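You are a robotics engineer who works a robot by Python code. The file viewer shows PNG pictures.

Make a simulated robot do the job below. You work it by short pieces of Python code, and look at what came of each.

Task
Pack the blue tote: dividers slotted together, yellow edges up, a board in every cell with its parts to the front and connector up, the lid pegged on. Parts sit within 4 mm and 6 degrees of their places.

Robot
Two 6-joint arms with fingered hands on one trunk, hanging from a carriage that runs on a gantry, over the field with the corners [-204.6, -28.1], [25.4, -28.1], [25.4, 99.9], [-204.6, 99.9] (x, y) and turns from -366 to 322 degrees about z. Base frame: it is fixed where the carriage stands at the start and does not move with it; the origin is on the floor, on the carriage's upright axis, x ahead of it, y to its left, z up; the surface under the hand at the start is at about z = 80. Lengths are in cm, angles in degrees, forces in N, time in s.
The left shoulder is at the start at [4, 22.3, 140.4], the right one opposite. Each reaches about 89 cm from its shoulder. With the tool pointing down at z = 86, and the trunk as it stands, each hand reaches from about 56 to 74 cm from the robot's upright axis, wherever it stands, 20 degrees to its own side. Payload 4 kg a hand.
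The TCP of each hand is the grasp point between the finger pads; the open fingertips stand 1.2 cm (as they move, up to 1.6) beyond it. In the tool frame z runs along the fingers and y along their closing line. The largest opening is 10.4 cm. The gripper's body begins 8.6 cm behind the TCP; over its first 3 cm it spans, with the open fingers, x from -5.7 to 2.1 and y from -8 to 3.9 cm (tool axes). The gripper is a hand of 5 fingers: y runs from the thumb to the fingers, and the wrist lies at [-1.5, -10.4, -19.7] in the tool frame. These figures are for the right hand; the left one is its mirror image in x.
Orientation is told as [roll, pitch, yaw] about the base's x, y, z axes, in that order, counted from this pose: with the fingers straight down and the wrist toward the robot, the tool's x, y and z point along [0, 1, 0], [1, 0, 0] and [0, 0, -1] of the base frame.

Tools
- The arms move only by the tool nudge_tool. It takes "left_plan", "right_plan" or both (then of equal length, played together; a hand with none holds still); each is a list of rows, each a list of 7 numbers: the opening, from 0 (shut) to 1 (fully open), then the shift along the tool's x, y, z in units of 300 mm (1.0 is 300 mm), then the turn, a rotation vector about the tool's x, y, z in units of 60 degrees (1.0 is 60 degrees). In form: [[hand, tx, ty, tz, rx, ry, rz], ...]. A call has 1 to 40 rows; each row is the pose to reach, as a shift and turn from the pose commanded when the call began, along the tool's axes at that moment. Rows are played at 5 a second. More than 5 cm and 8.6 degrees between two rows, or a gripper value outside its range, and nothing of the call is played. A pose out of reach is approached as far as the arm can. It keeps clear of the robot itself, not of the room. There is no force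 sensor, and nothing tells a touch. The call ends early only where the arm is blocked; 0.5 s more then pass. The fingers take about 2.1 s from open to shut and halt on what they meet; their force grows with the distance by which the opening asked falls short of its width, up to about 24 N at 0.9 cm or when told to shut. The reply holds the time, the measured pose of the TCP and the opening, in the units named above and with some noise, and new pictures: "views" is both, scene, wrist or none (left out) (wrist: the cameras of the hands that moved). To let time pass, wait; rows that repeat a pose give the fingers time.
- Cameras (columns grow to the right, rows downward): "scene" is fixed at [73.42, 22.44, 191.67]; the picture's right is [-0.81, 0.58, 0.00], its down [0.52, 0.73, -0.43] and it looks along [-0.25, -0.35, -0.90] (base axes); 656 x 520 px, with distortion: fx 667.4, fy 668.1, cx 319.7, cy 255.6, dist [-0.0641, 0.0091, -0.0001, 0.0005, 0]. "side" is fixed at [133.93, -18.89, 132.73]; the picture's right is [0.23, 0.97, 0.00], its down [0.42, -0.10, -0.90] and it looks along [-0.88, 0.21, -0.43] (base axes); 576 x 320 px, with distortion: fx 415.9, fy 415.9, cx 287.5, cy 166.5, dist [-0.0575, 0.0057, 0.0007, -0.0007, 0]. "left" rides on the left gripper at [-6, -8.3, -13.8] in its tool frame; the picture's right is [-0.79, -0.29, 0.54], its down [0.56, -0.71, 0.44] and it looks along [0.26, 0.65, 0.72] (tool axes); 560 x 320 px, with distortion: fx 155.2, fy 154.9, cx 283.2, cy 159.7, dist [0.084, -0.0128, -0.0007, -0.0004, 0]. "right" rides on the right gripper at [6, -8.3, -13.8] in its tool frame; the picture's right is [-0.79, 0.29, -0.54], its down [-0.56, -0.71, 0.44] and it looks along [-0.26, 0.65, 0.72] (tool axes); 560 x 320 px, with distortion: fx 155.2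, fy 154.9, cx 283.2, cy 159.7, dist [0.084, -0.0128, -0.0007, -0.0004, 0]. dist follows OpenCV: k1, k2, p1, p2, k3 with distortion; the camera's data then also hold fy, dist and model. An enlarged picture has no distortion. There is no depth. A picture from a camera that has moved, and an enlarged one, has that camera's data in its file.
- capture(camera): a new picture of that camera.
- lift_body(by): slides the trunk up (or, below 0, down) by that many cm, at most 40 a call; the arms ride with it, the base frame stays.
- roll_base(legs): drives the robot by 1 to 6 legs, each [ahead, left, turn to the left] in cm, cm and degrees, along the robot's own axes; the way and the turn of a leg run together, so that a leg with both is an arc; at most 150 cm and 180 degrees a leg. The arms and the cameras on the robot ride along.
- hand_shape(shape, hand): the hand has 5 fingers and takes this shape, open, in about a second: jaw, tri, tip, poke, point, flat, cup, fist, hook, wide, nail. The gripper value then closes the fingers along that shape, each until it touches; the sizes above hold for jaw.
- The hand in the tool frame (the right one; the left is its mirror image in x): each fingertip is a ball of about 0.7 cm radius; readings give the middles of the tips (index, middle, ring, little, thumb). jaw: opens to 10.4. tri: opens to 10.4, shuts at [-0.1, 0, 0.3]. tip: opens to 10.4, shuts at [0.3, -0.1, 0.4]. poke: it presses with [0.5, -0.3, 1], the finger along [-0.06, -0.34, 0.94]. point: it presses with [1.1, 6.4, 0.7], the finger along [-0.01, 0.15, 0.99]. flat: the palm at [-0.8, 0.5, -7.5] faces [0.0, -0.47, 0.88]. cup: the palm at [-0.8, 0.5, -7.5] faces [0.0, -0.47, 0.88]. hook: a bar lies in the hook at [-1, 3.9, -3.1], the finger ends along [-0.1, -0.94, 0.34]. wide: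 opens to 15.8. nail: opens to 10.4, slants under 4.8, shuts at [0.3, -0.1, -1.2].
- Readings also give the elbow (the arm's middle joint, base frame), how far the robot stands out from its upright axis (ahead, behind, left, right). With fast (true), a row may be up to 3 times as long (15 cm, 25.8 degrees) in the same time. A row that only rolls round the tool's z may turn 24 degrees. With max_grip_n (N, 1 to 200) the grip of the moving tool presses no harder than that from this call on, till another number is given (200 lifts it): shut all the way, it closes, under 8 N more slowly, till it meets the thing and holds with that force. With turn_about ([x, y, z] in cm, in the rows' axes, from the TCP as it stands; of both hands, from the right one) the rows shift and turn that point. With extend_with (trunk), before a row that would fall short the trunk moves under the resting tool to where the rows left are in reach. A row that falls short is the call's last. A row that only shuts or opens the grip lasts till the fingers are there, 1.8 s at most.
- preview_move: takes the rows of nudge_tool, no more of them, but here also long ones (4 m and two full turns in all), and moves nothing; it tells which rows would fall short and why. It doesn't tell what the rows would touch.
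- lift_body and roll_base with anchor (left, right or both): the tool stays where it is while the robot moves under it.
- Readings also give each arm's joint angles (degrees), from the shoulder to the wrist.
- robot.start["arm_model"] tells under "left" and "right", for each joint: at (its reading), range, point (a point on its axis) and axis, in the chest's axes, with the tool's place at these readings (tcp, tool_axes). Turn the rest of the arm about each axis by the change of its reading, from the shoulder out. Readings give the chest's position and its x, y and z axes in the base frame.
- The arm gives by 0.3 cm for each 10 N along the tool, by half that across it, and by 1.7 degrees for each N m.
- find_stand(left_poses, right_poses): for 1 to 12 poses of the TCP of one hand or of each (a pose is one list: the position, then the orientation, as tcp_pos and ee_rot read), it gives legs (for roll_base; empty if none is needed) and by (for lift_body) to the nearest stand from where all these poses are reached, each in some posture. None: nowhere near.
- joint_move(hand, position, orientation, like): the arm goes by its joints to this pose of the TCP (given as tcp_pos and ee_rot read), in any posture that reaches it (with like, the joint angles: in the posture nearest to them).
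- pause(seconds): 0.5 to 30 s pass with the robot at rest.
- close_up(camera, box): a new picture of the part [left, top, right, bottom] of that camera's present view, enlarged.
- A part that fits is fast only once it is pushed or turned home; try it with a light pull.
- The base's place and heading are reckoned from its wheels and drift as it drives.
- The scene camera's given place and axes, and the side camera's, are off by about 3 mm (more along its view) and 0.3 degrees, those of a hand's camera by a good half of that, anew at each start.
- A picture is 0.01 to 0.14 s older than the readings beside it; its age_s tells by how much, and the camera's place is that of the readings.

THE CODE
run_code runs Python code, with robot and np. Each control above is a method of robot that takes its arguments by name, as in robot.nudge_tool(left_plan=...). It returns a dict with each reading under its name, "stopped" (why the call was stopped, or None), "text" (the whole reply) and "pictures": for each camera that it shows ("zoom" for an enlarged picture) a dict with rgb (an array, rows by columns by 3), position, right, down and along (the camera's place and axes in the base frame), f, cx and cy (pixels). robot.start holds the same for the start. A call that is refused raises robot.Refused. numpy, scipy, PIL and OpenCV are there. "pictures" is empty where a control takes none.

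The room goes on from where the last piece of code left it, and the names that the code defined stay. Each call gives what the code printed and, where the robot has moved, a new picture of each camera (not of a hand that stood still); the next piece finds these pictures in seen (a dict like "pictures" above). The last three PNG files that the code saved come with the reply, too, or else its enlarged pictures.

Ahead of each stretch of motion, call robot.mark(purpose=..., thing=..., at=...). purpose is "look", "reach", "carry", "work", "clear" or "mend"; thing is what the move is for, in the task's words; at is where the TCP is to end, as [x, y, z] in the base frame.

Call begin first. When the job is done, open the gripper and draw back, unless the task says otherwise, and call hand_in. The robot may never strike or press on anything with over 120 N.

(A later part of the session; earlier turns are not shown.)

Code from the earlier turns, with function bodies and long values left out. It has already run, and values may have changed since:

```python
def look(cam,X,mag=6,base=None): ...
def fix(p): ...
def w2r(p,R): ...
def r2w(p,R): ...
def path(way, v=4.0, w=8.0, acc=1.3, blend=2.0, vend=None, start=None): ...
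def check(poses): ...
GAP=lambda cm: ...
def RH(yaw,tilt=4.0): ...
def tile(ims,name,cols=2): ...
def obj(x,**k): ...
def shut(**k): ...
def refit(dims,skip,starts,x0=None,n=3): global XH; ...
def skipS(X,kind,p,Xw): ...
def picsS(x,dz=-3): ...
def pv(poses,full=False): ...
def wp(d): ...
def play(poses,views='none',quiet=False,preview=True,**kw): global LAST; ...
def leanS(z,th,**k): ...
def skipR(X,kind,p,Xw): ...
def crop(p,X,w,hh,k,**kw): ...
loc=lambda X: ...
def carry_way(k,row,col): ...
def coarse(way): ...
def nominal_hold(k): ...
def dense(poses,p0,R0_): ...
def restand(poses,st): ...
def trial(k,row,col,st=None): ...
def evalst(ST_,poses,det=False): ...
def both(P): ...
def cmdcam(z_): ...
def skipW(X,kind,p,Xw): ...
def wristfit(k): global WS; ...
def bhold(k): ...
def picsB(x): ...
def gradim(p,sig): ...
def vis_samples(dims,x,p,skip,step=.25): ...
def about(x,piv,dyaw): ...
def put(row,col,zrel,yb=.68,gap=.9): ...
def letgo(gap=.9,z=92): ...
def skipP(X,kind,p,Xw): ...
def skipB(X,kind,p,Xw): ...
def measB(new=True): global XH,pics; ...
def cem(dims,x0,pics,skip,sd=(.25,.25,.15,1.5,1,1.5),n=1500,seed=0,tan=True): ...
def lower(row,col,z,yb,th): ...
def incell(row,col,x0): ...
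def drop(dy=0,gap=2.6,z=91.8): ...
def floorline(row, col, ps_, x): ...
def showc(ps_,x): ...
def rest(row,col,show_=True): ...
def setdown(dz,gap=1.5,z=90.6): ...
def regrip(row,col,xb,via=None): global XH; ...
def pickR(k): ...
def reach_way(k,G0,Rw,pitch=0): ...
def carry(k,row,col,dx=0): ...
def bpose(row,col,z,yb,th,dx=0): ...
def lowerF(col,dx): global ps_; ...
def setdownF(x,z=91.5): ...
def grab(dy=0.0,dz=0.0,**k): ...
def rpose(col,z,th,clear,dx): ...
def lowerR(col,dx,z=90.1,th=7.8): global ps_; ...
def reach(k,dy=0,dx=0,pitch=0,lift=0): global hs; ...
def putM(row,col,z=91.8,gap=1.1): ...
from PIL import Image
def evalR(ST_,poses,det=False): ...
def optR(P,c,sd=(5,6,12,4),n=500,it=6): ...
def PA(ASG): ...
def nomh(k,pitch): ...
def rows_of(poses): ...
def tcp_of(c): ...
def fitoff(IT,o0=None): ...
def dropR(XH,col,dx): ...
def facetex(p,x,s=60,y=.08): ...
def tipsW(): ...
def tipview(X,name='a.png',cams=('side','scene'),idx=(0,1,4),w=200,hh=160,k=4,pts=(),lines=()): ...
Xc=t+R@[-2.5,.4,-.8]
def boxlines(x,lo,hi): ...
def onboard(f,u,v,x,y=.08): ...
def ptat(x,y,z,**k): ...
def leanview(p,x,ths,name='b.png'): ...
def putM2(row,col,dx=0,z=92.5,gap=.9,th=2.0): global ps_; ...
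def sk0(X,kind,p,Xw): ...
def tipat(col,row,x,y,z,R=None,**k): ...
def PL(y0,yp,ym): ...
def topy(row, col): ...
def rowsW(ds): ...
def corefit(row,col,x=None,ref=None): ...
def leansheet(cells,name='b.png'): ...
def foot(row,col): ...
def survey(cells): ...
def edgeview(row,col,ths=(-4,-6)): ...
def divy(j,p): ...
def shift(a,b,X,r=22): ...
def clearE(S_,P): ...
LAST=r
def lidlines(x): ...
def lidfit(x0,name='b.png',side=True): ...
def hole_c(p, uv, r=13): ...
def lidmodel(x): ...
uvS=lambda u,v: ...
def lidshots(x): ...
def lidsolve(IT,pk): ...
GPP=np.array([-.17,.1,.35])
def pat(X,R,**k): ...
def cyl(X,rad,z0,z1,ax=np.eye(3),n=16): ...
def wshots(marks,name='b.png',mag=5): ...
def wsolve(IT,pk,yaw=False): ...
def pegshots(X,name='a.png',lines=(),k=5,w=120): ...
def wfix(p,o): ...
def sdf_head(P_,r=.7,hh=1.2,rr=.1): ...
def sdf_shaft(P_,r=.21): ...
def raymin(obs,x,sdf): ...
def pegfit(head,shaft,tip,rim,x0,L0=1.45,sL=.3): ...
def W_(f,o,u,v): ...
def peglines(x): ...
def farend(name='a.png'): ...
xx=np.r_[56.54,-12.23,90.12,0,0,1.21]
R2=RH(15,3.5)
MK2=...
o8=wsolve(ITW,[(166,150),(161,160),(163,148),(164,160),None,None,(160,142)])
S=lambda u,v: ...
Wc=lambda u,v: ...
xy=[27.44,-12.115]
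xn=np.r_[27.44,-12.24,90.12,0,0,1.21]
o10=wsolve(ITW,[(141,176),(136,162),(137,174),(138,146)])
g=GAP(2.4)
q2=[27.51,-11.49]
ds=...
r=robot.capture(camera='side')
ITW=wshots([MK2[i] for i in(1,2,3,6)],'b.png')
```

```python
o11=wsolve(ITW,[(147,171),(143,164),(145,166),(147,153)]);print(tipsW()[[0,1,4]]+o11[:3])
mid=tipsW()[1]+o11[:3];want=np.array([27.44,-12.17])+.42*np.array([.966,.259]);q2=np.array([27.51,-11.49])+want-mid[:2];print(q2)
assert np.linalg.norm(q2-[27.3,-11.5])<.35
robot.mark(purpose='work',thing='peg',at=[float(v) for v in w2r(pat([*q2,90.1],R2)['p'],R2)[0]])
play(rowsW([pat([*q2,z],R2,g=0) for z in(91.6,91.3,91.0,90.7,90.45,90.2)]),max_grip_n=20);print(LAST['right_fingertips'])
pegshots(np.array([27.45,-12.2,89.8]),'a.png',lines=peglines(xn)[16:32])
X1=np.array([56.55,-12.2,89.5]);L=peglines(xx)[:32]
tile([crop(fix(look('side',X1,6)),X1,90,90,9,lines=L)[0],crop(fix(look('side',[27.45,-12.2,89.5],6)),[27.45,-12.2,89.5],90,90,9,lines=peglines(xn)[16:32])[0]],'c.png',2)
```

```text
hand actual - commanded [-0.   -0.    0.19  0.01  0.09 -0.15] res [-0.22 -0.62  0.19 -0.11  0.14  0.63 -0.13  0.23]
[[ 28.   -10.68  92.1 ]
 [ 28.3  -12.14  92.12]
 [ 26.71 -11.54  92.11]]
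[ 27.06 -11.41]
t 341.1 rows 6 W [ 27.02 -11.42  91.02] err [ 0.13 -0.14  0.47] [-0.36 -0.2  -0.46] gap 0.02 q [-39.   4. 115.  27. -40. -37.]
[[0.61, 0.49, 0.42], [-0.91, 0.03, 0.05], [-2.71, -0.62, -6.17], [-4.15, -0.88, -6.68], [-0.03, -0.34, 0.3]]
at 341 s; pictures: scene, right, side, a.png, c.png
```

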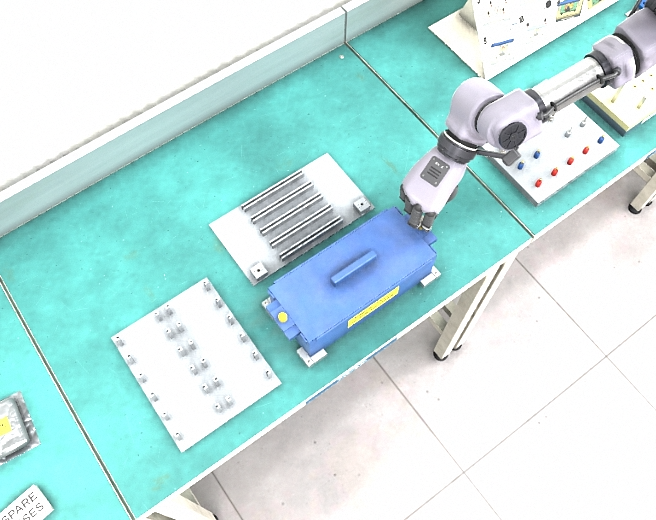

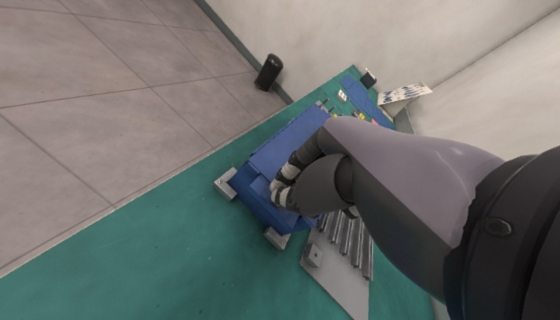

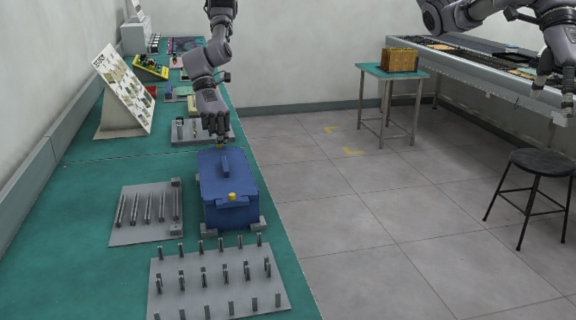

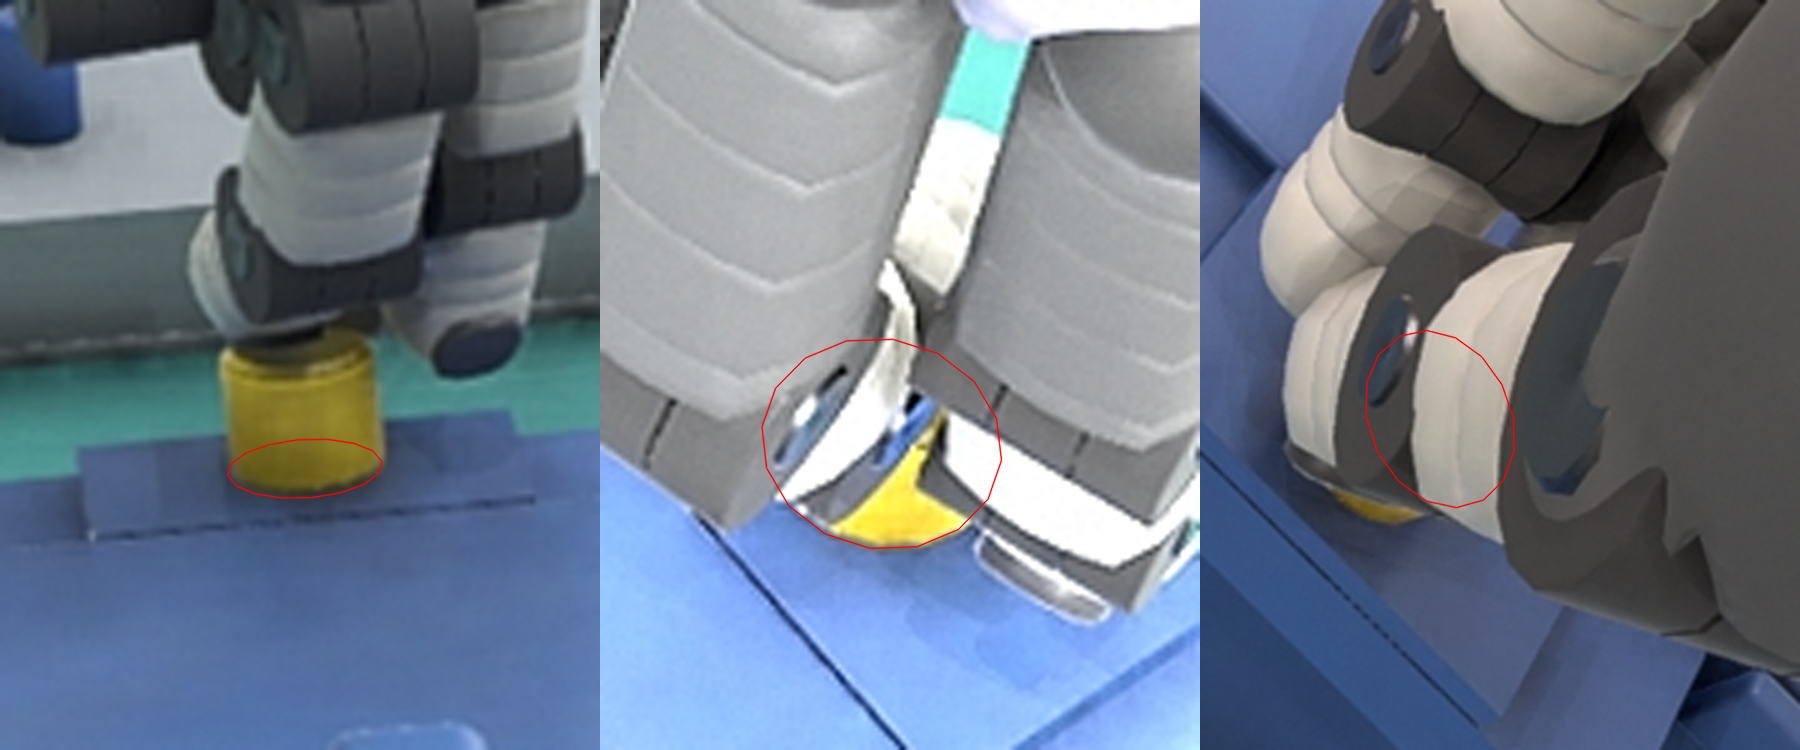

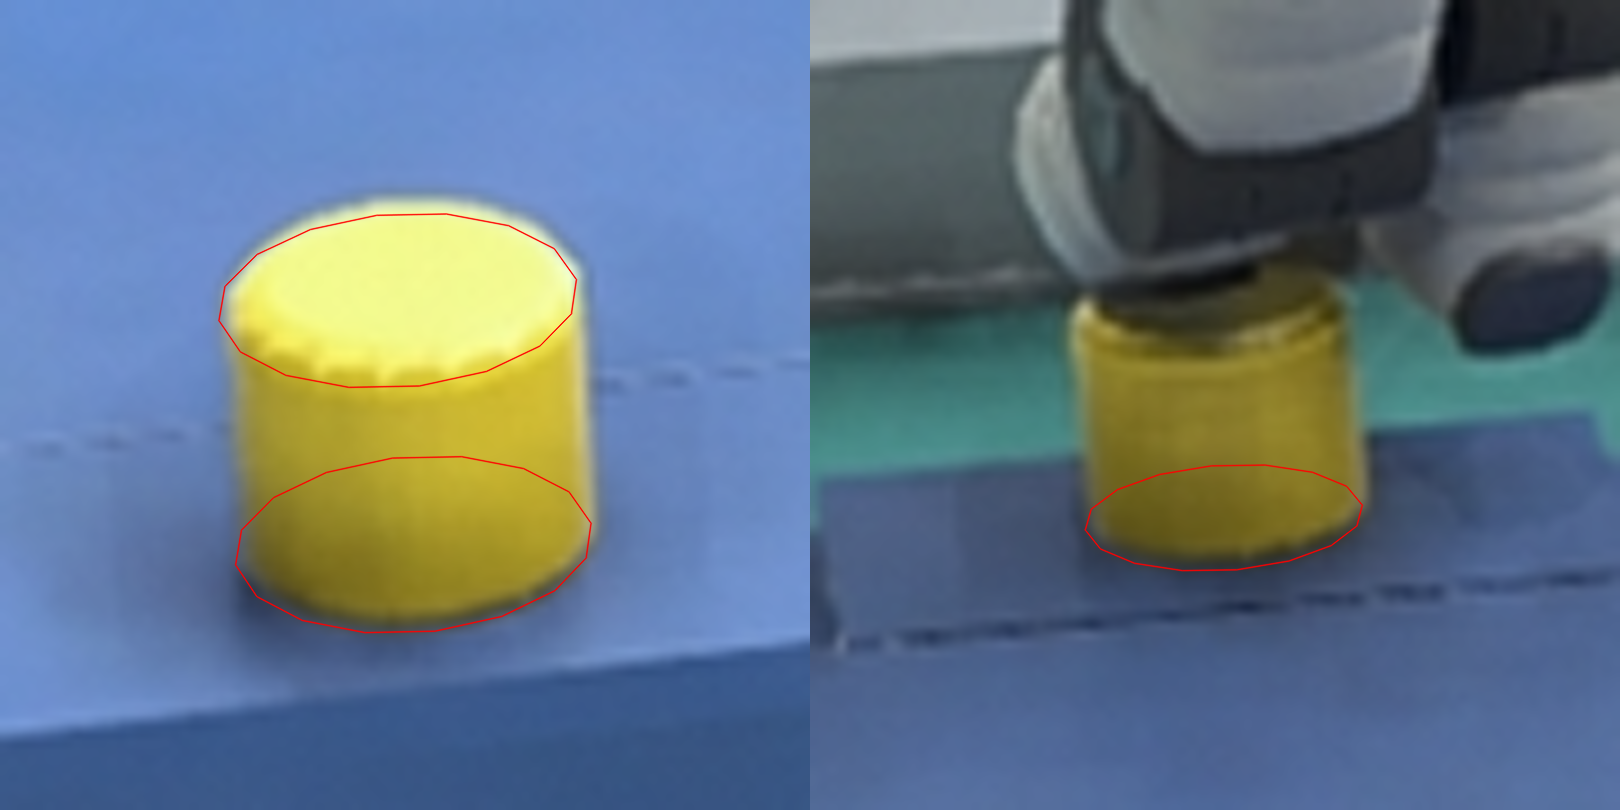

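```python
X=np.array([27.45,-12.2,89.5]);pA_=fix(look('side',X,6))
play(rowsW([pat([q2[0]-.03,q2[1]+.02,89.88],R2,g=0)]),max_grip_n=20);print(LAST['right_fingertips'])
pB_=fix(look('side',X,6));L=peglines(xn)[16:32]
tile([crop(pA_,X,70,70,12,lines=L)[0],crop(pB_,X,70,70,12,lines=L)[0]],'a.png',2)
```

```text
t 341.8 rows 1 W [ 27.1  -11.49  90.86] err [ 0.24 -0.23  0.63] [-0.31 -0.39 -0.36] gap 0.02 q [-39.   4. 115.  27. -40. -37.]
[[0.61, 0.49, 0.42], [-0.95, -0.03, -0.04], [-2.7, -0.5, -6.22], [-4.36, -0.82, -6.89], [0.06, -0.23, 0.15]]
at 342 s; pictures: scene, side, a.png
```

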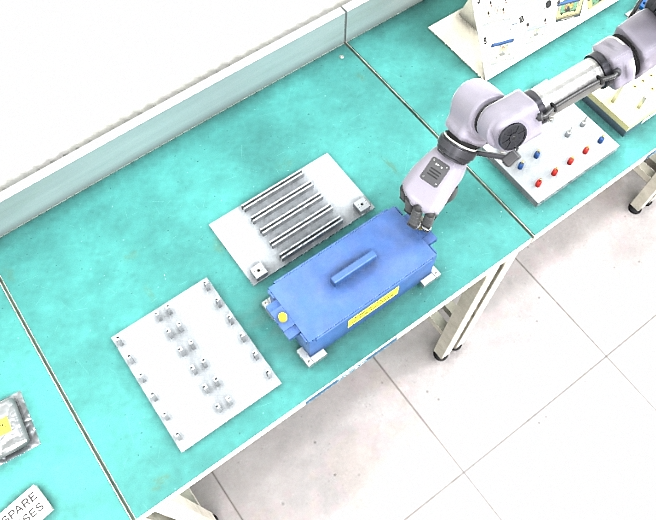

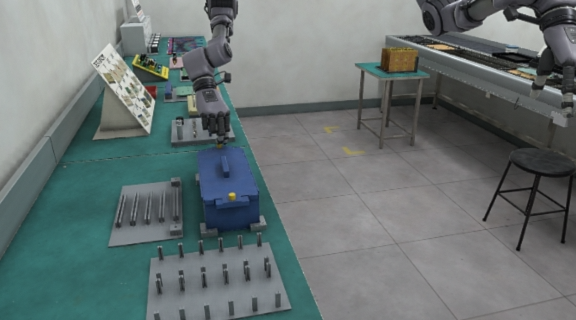

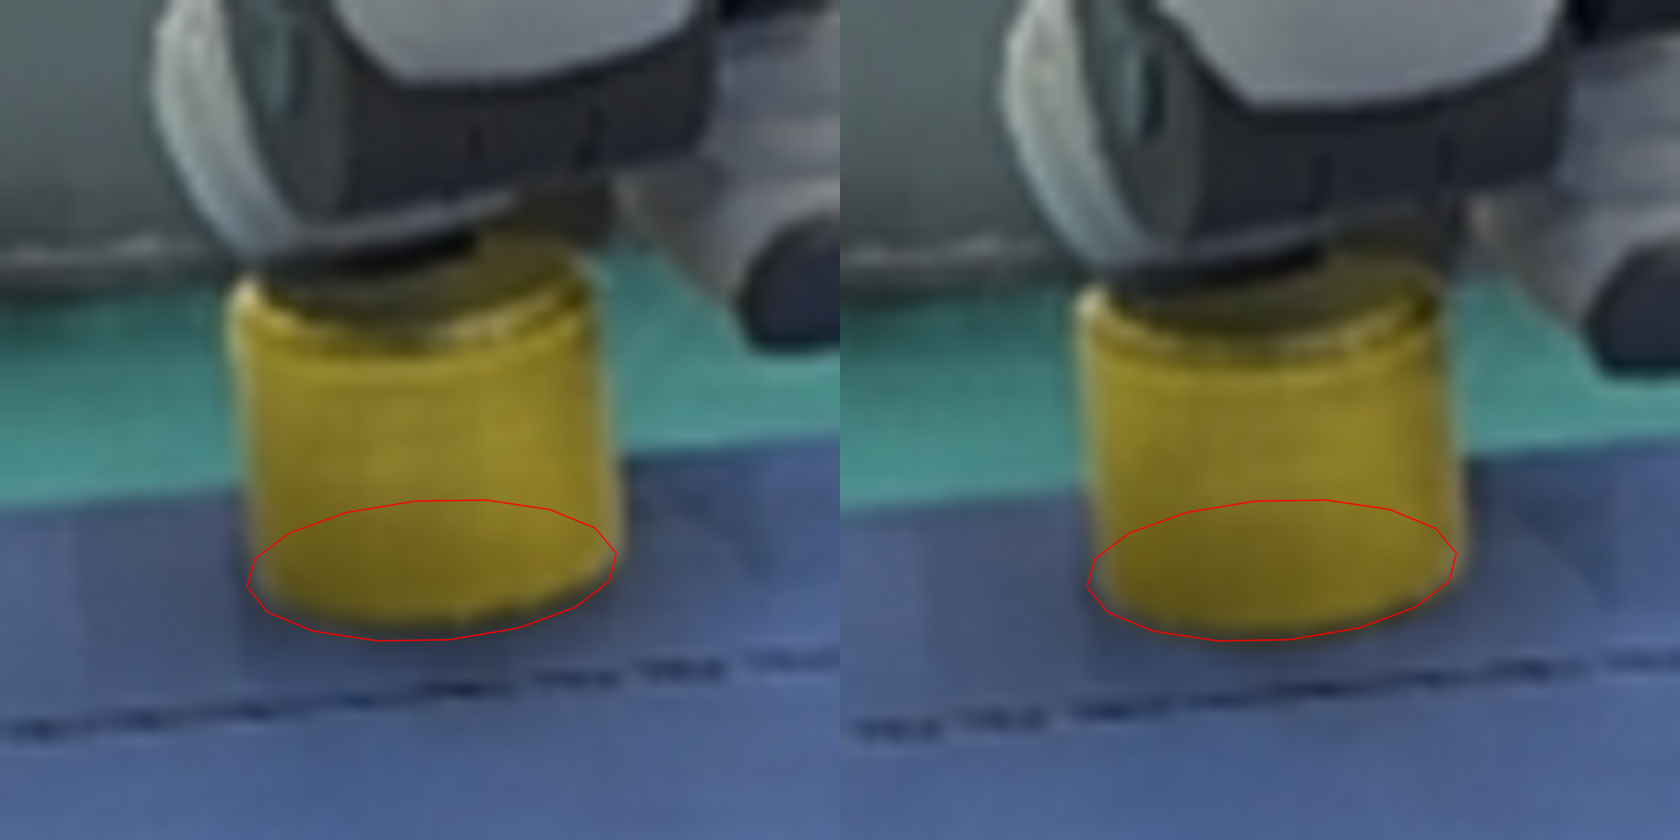

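```python
END=np.array([19.0,-13.0,105.0]);RE=RH(15,8)
robot.mark(purpose='clear',thing='peg',at=[float(v) for v in w2r(pat(END,RE)['p'],RE)[0]])
way=[pat([*q2,93.2],R2,g=0,v=1.3),pat([25.5,-11.8,98],R2,g=.4),pat(END,RE,g=1.0)]
ps=path(way,v=3.5,w=6,blend=1.2);print(len(ps),check(ps))
for p,R,g_ in ps:
    pw,Rw=r2w(p,R);print((pw+Rw@GPP).round(1),round(g_*10.4,1),end='; ')
play(ps,max_grip_n=200)
Xa=np.array([56.55,-12.2,89.5]);Xb=np.array([27.45,-12.2,89.5])
tile([crop(fix(look('side',Xa,6)),Xa,80,80,6,lines=peglines(xx)[16:32])[0],crop(fix(look('side',Xb,6)),Xb,60,60,8,lines=peglines(xn)[16:32])[0],crop(fix(look('scene',Xa,6)),Xa,96,96,5)[0],crop(fix(look('scene',Xb,6)),Xb,96,96,5)[0]],'a.png',4)
Xc=np.array([42,-12.2,87]);z1=look('scene',Xc,3);z2=look('side',[48,-12.2,86],3)
Image.fromarray(np.asarray(z1['rgb']).astype(np.uint8)).resize((1312,1040),Image.BICUBIC).save('b.png');Image.fromarray(np.asarray(z2['rgb']).astype(np.uint8)).resize((1728,960),Image.BICUBIC).save('c.png')
```

```text
13 (-3.1, 12, [-69.0, 26.0, 141.0, 17.0, -25.0, -10.0])
[ 27.  -11.4  90.9] 0.0; [ 27.  -11.4  92.1] 0.0; [ 26.9 -11.4  93.3] 0.1; [ 26.6 -11.5  94.6] 1.2; [ 26.2 -11.6  95.8] 2.3; [ 25.8 -11.7  97. ] 3.3; [ 25.2 -11.9  98.2] 4.4; [ 24.1 -12.   99.5] 5.5; [ 23.  -12.3 100.7] 6.5; [ 21.9 -12.5 101.9] 7.6; [ 20.8 -12.7 103. ] 8.6; [ 19.7 -12.9 104.2] 9.7; [ 19. -13. 105.] 10.4; Traceback (most recent call last):
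  File "code216", line 7, in <module>
    play(ps,max_grip_n=200)
    ~~~~^^^^^^^^^^^^^^^^^^^
  File "code54", line 7, in play
    if 'every row is in reach' not in t: raise RuntimeError(t)
                                         ^^^^^^^^^^^^^^^^^^^^^
RuntimeError: right hand would fall short: row 13 (row 13: joint 1 at its end (1 is at the shoulder); short by 0.9 cm and 0.0 degrees; the last pose is in reach with the trunk moved by 5.0 cm; with extend_with the robot looks for a place from which the rows are in reach)
right fingertips at the last pose, as now bent (base frame): [[19.1, -12.2, 104.8], [18.9, -13.9, 105.1], [18.0, -15.8, 111.3], [18.1, -17.5, 111.8], [18.4, -13.0, 104.9]]
at 342 s; pictures: scene, side
```

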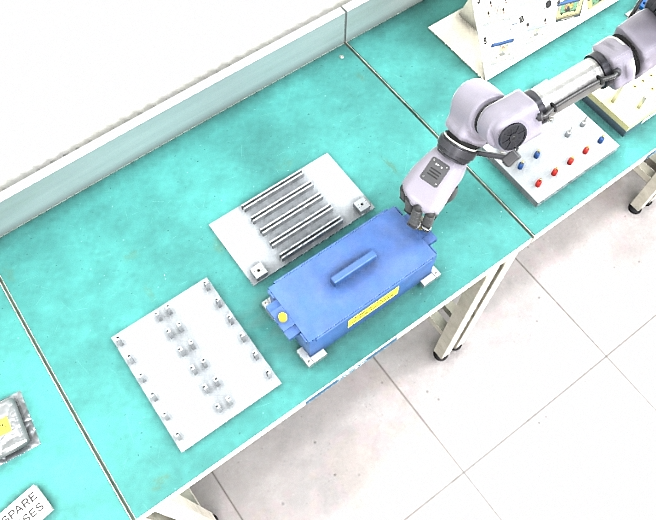

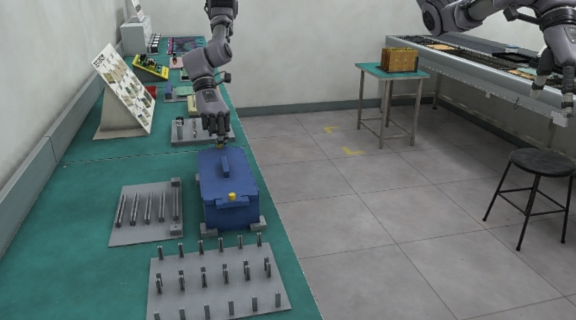

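```python
END=np.array([27.0,-16.0,104.0]);RE=RH(15,5)
way=[pat([*q2,93.2],R2,g=0,v=1.3),pat(END,RE,g=1.0)]
ps=path(way,v=3.5,w=6,blend=1.2);c_=check(ps);print(len(ps),c_);assert c_[0]>3
robot.mark(purpose='clear',thing='peg',at=[float(v) for v in w2r(pat(END,RE)['p'],RE)[0]])
play(ps,max_grip_n=200)
Xa=np.array([56.55,-12.2,89.5]);Xb=np.array([27.45,-12.2,89.5])
tile([crop(fix(look('side',Xa,6)),Xa,80,80,6,lines=peglines(xx)[16:32])[0],crop(fix(look('side',Xb,6)),Xb,60,60,8,lines=peglines(xn)[16:32])[0],crop(fix(look('scene',Xa,6)),Xa,96,96,5)[0],crop(fix(look('scene',Xb,6)),Xb,96,96,5)[0]],'a.png',4)
Xc=np.array([42,-12.2,87]);z1=look('scene',Xc,3);z2=look('side',[48,-12.2,86],3)
Image.fromarray(np.asarray(z1['rgb']).astype(np.uint8)).resize((1312,1040),Image.BICUBIC).save('b.png');Image.fromarray(np.asarray(z2['rgb']).astype(np.uint8)).resize((1728,960),Image.BICUBIC).save('c.png')
```

```text
12 (6.5, 11, [-50.0, 28.0, 137.0, 23.0, -43.0, -8.0])
t 344.8 rows 12 W [ 26.8  -15.81 104.33] err [-0.03  0.06 -0.01] [-0.24  0.14 -0.25] gap 5.06 q [-50.  27. 138.  22. -43.  -8.]
at 348 s; pictures: scene, right, side, a.png, b.png, c.png
```

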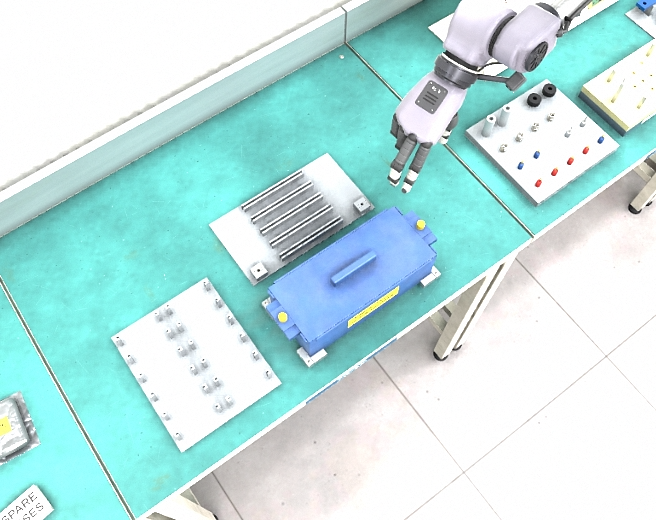

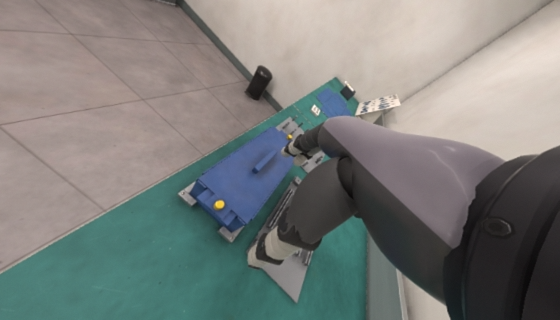

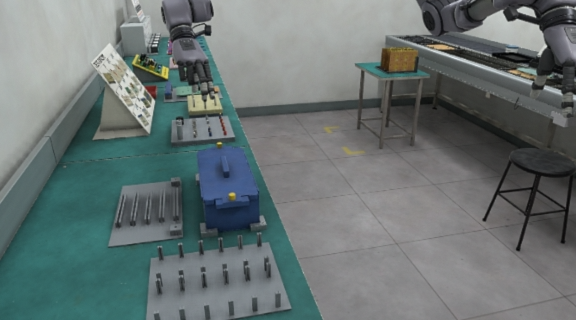

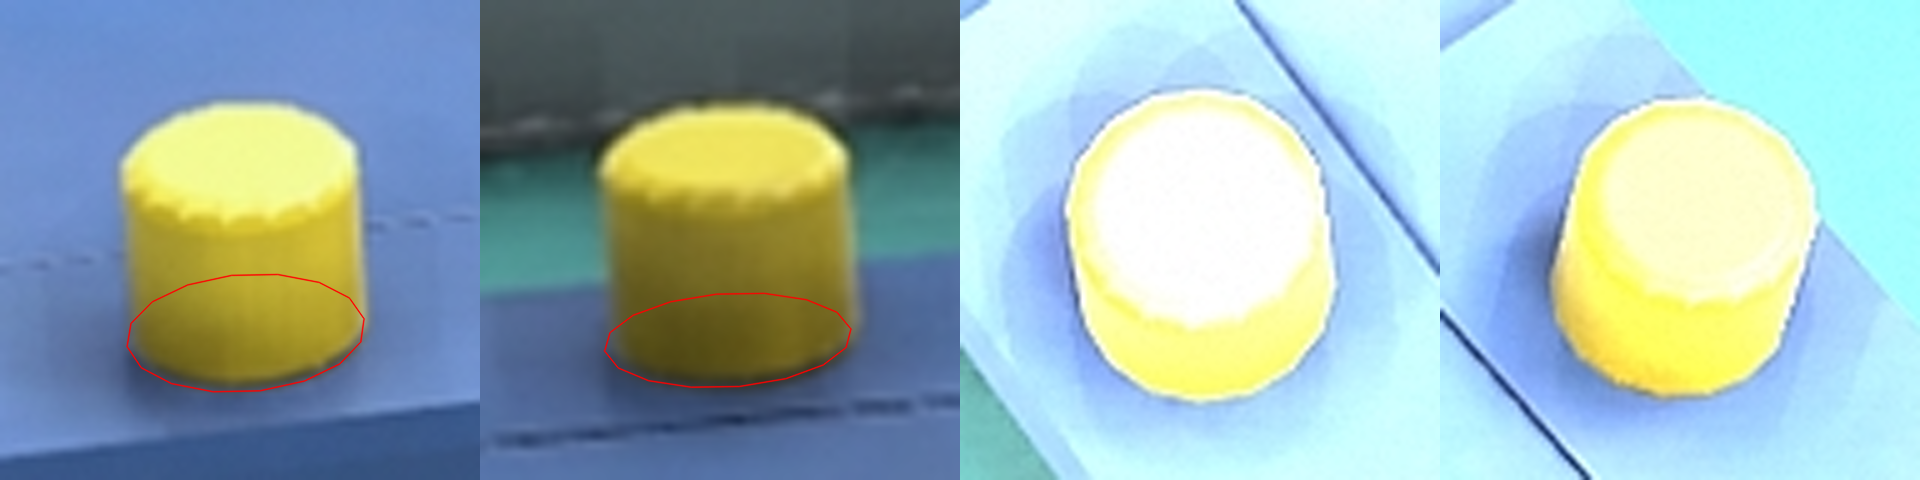

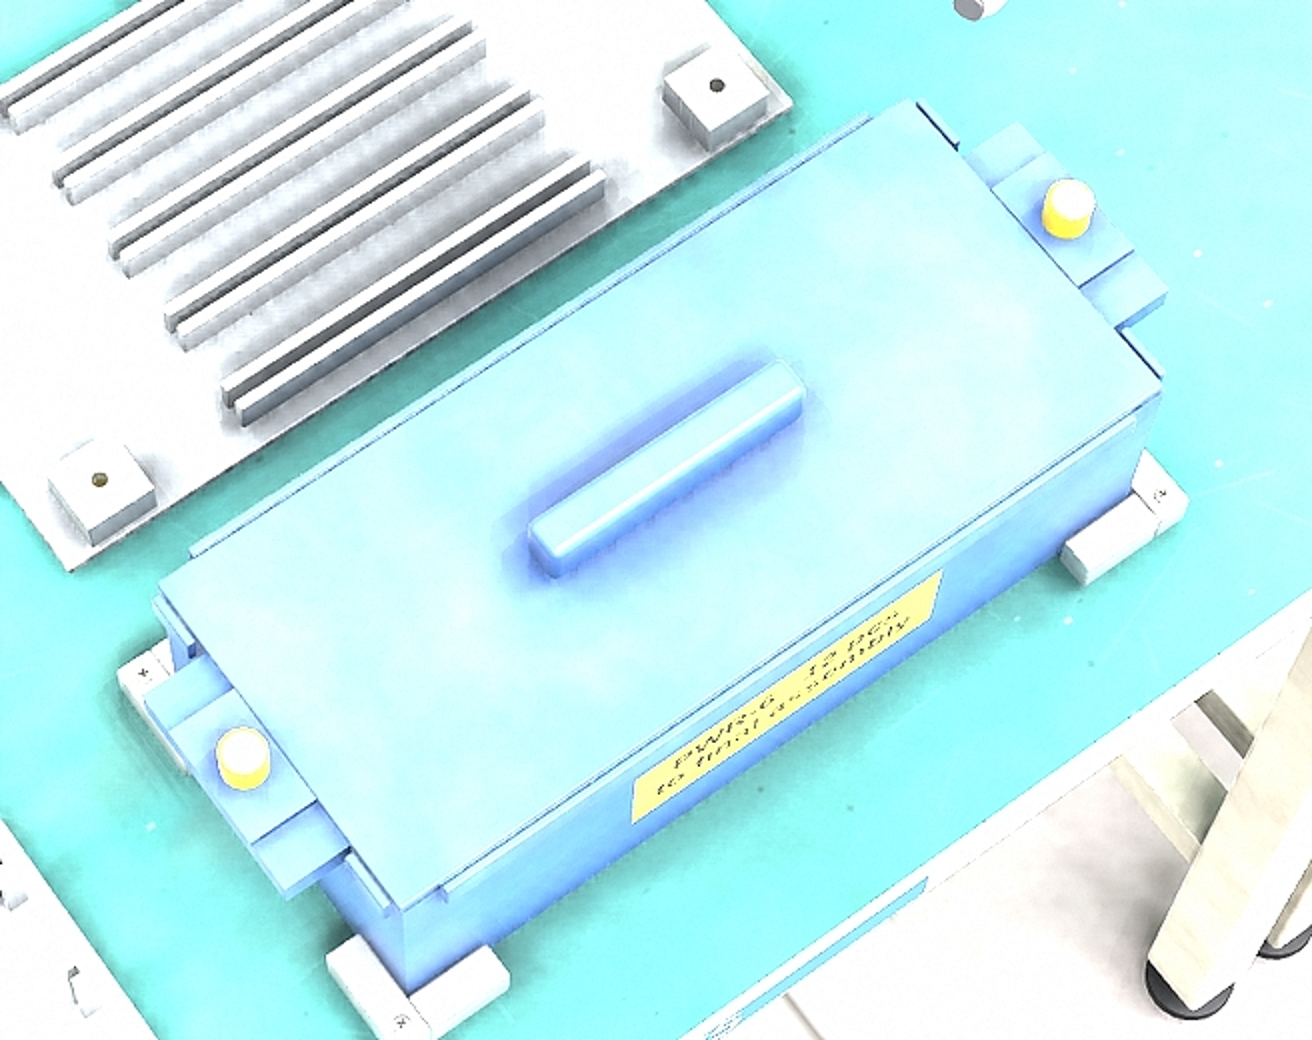

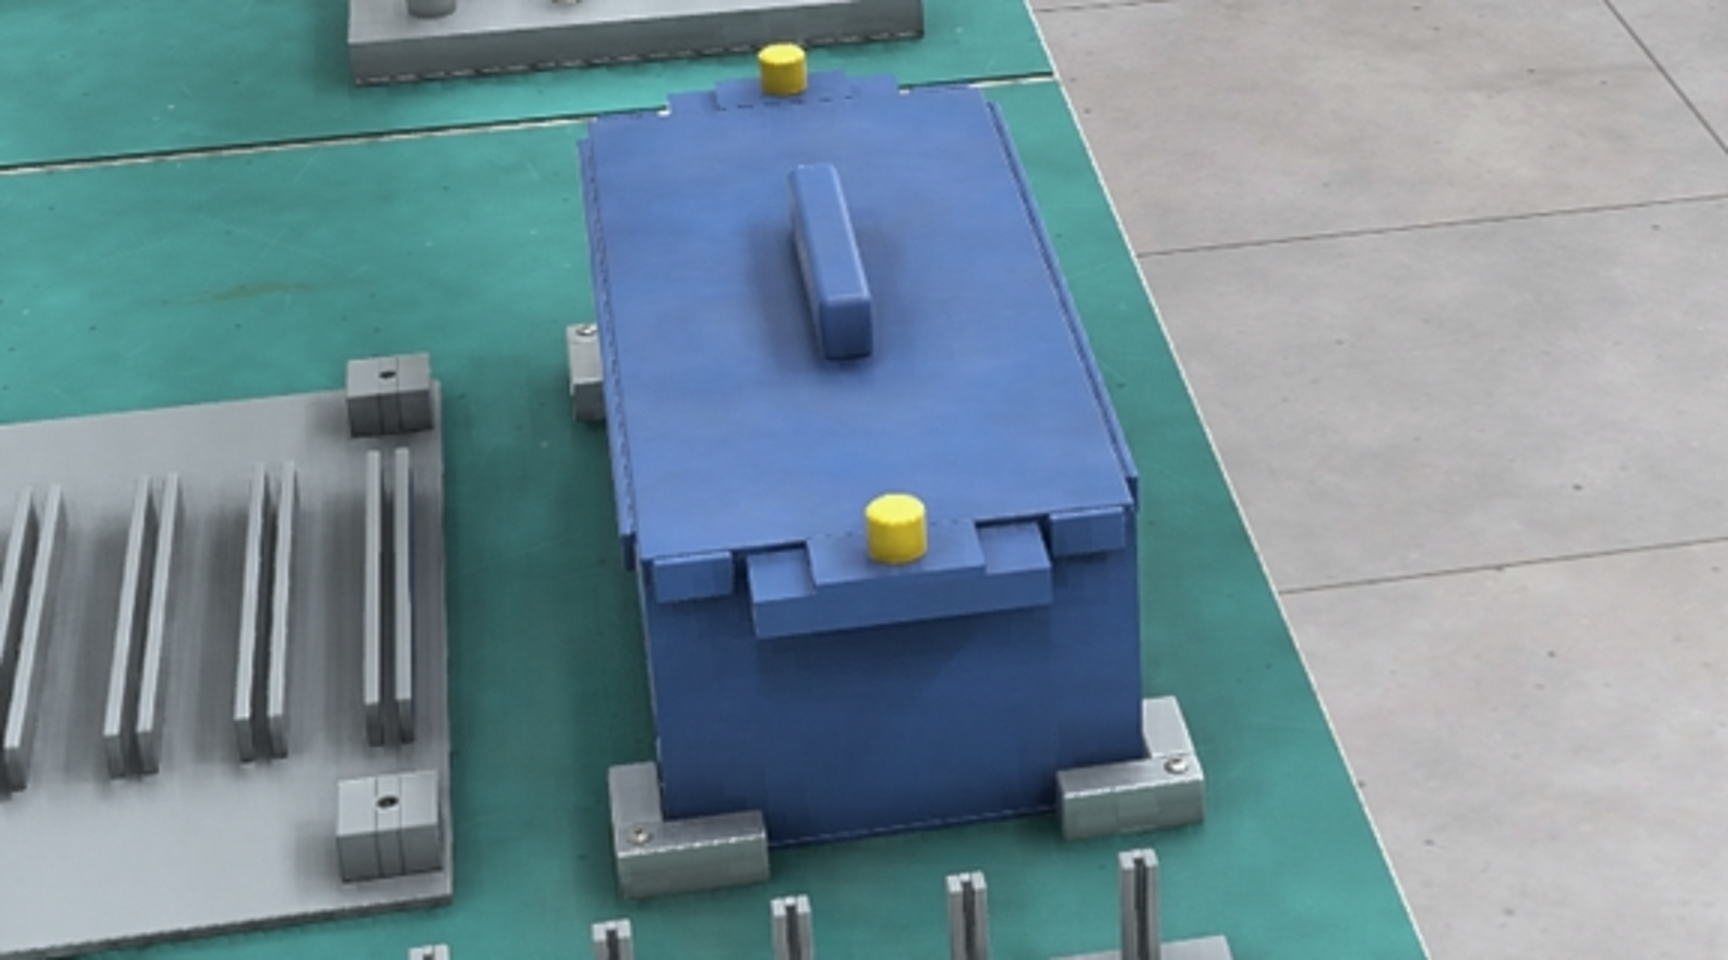

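```python
s0=robot.start['pictures'];n1_=robot.capture(camera='scene')['pictures']['scene']['rgb'];n2_=robot.capture(camera='side')['pictures']['side']['rgb']
Image.fromarray(np.hstack([np.asarray(s0['scene']['rgb']),np.asarray(n1_)]).astype(np.uint8)).resize((1968,780),Image.BICUBIC).save('a.png')
Image.fromarray(np.hstack([np.asarray(s0['side']['rgb']),np.asarray(n2_)]).astype(np.uint8)).resize((1958,544),Image.BICUBIC).save('b.png')
z=look('right',[27.45,-12.2,89.3],6,base=cmdcam(robot.capture(camera='right')['pictures']['right']));Image.fromarray(np.asarray(z['rgb']).astype(np.uint8)).resize((1680,960),Image.BICUBIC).save('c.png')
```

```text
at 352 s; pictures: a.png, b.png, c.png
```

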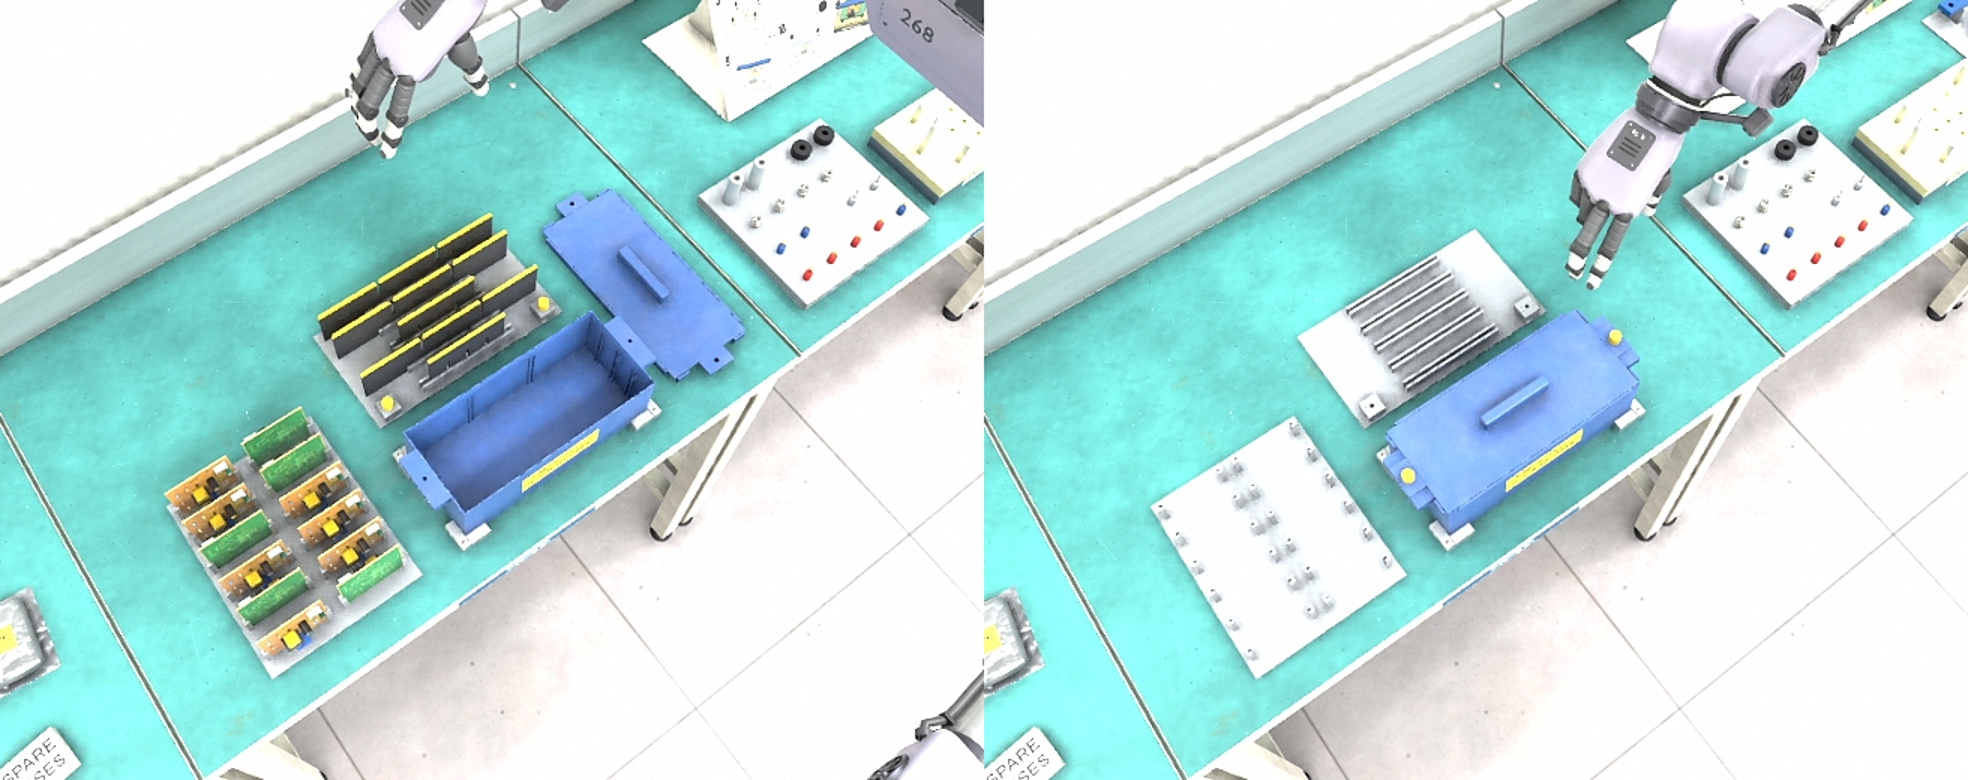

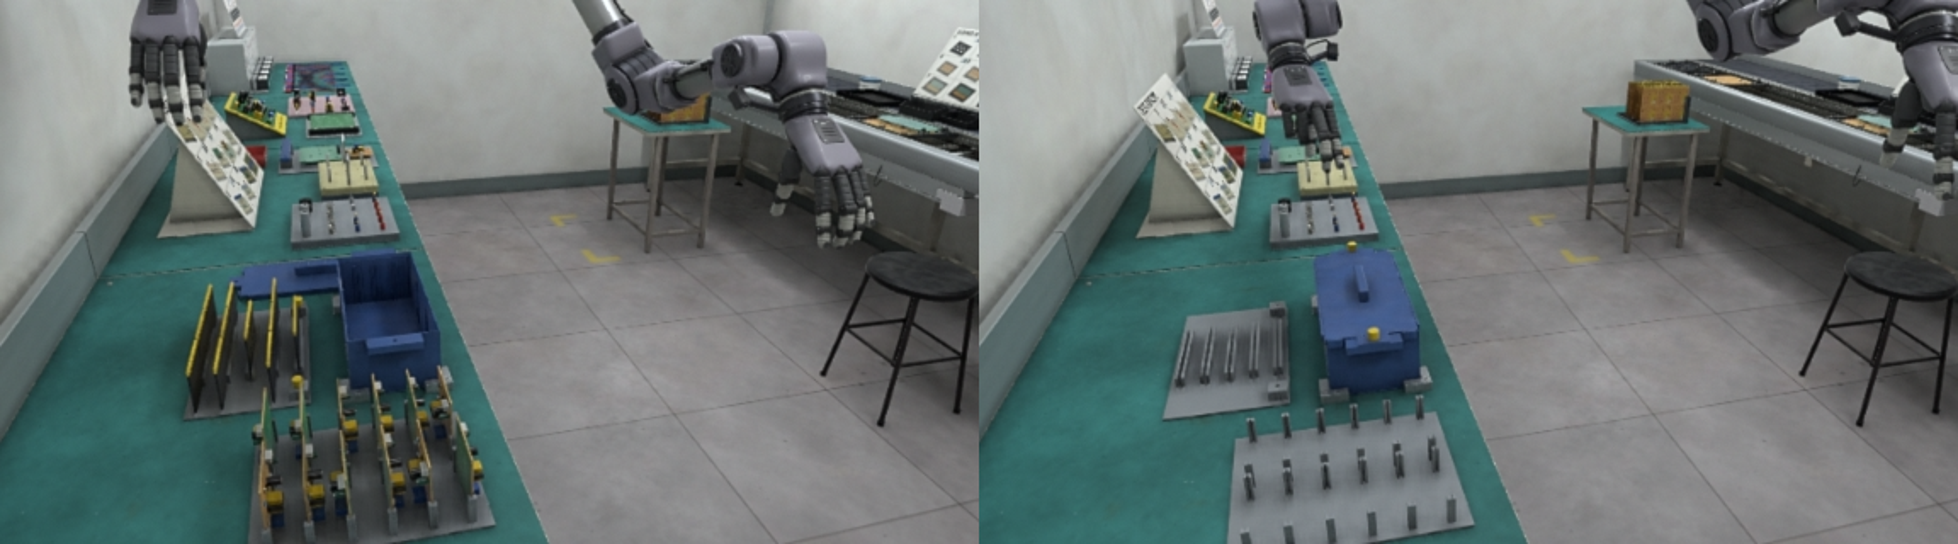

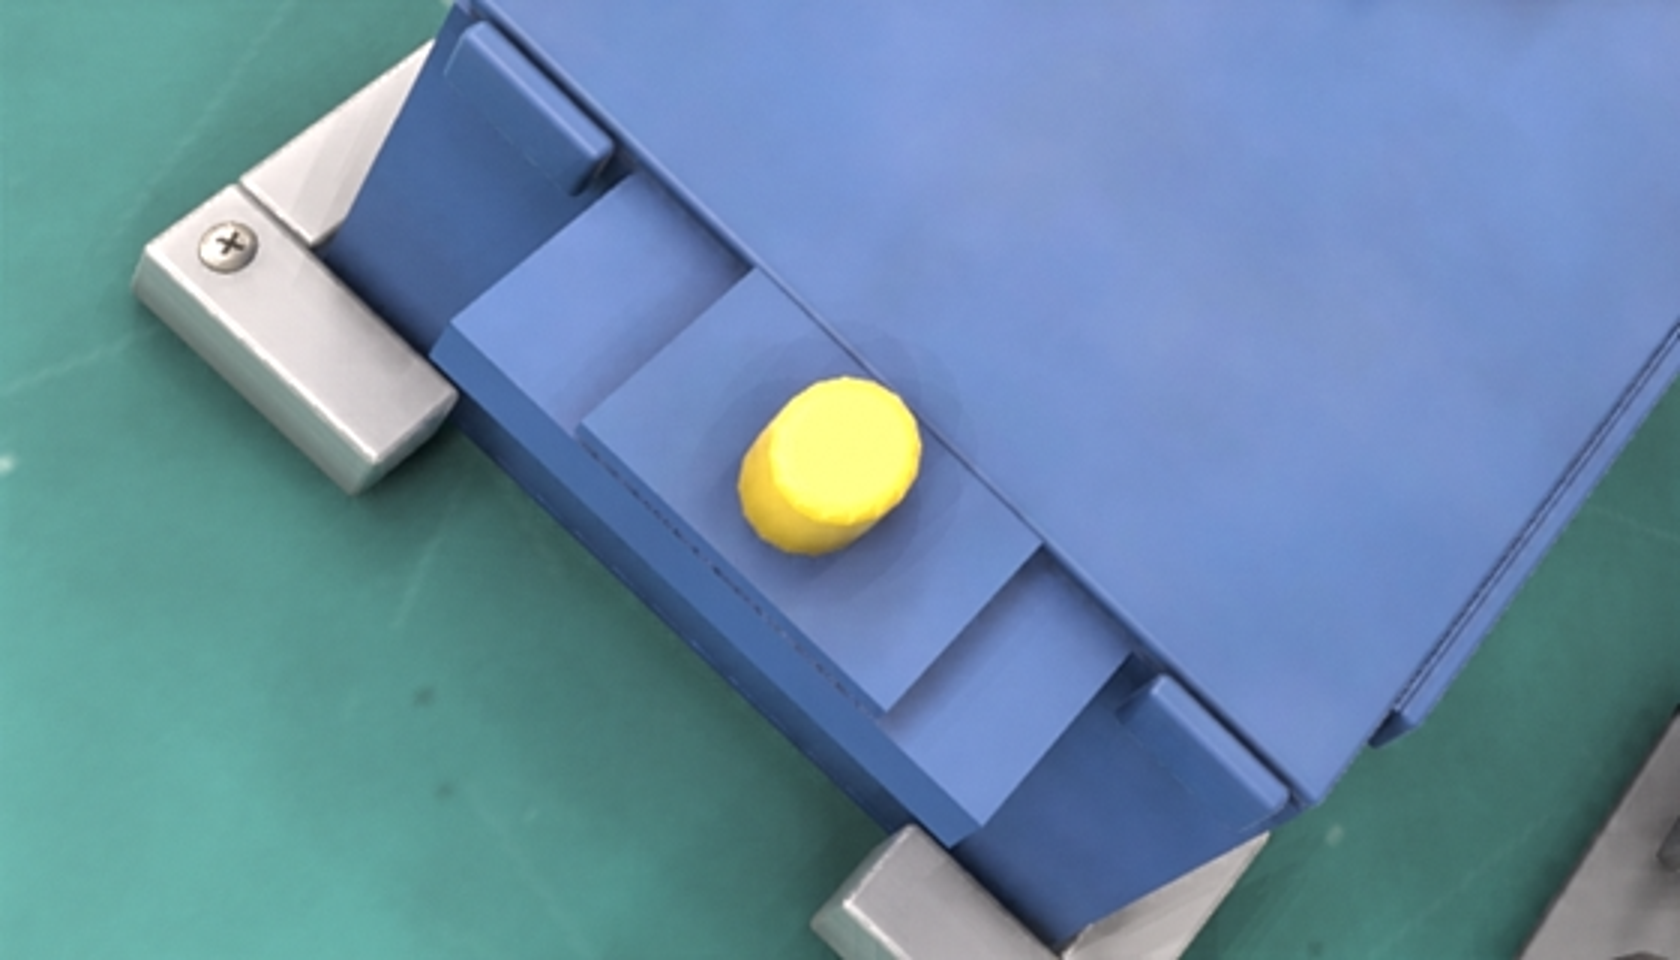

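Request:
hand_in()

```text
Handed in.
```

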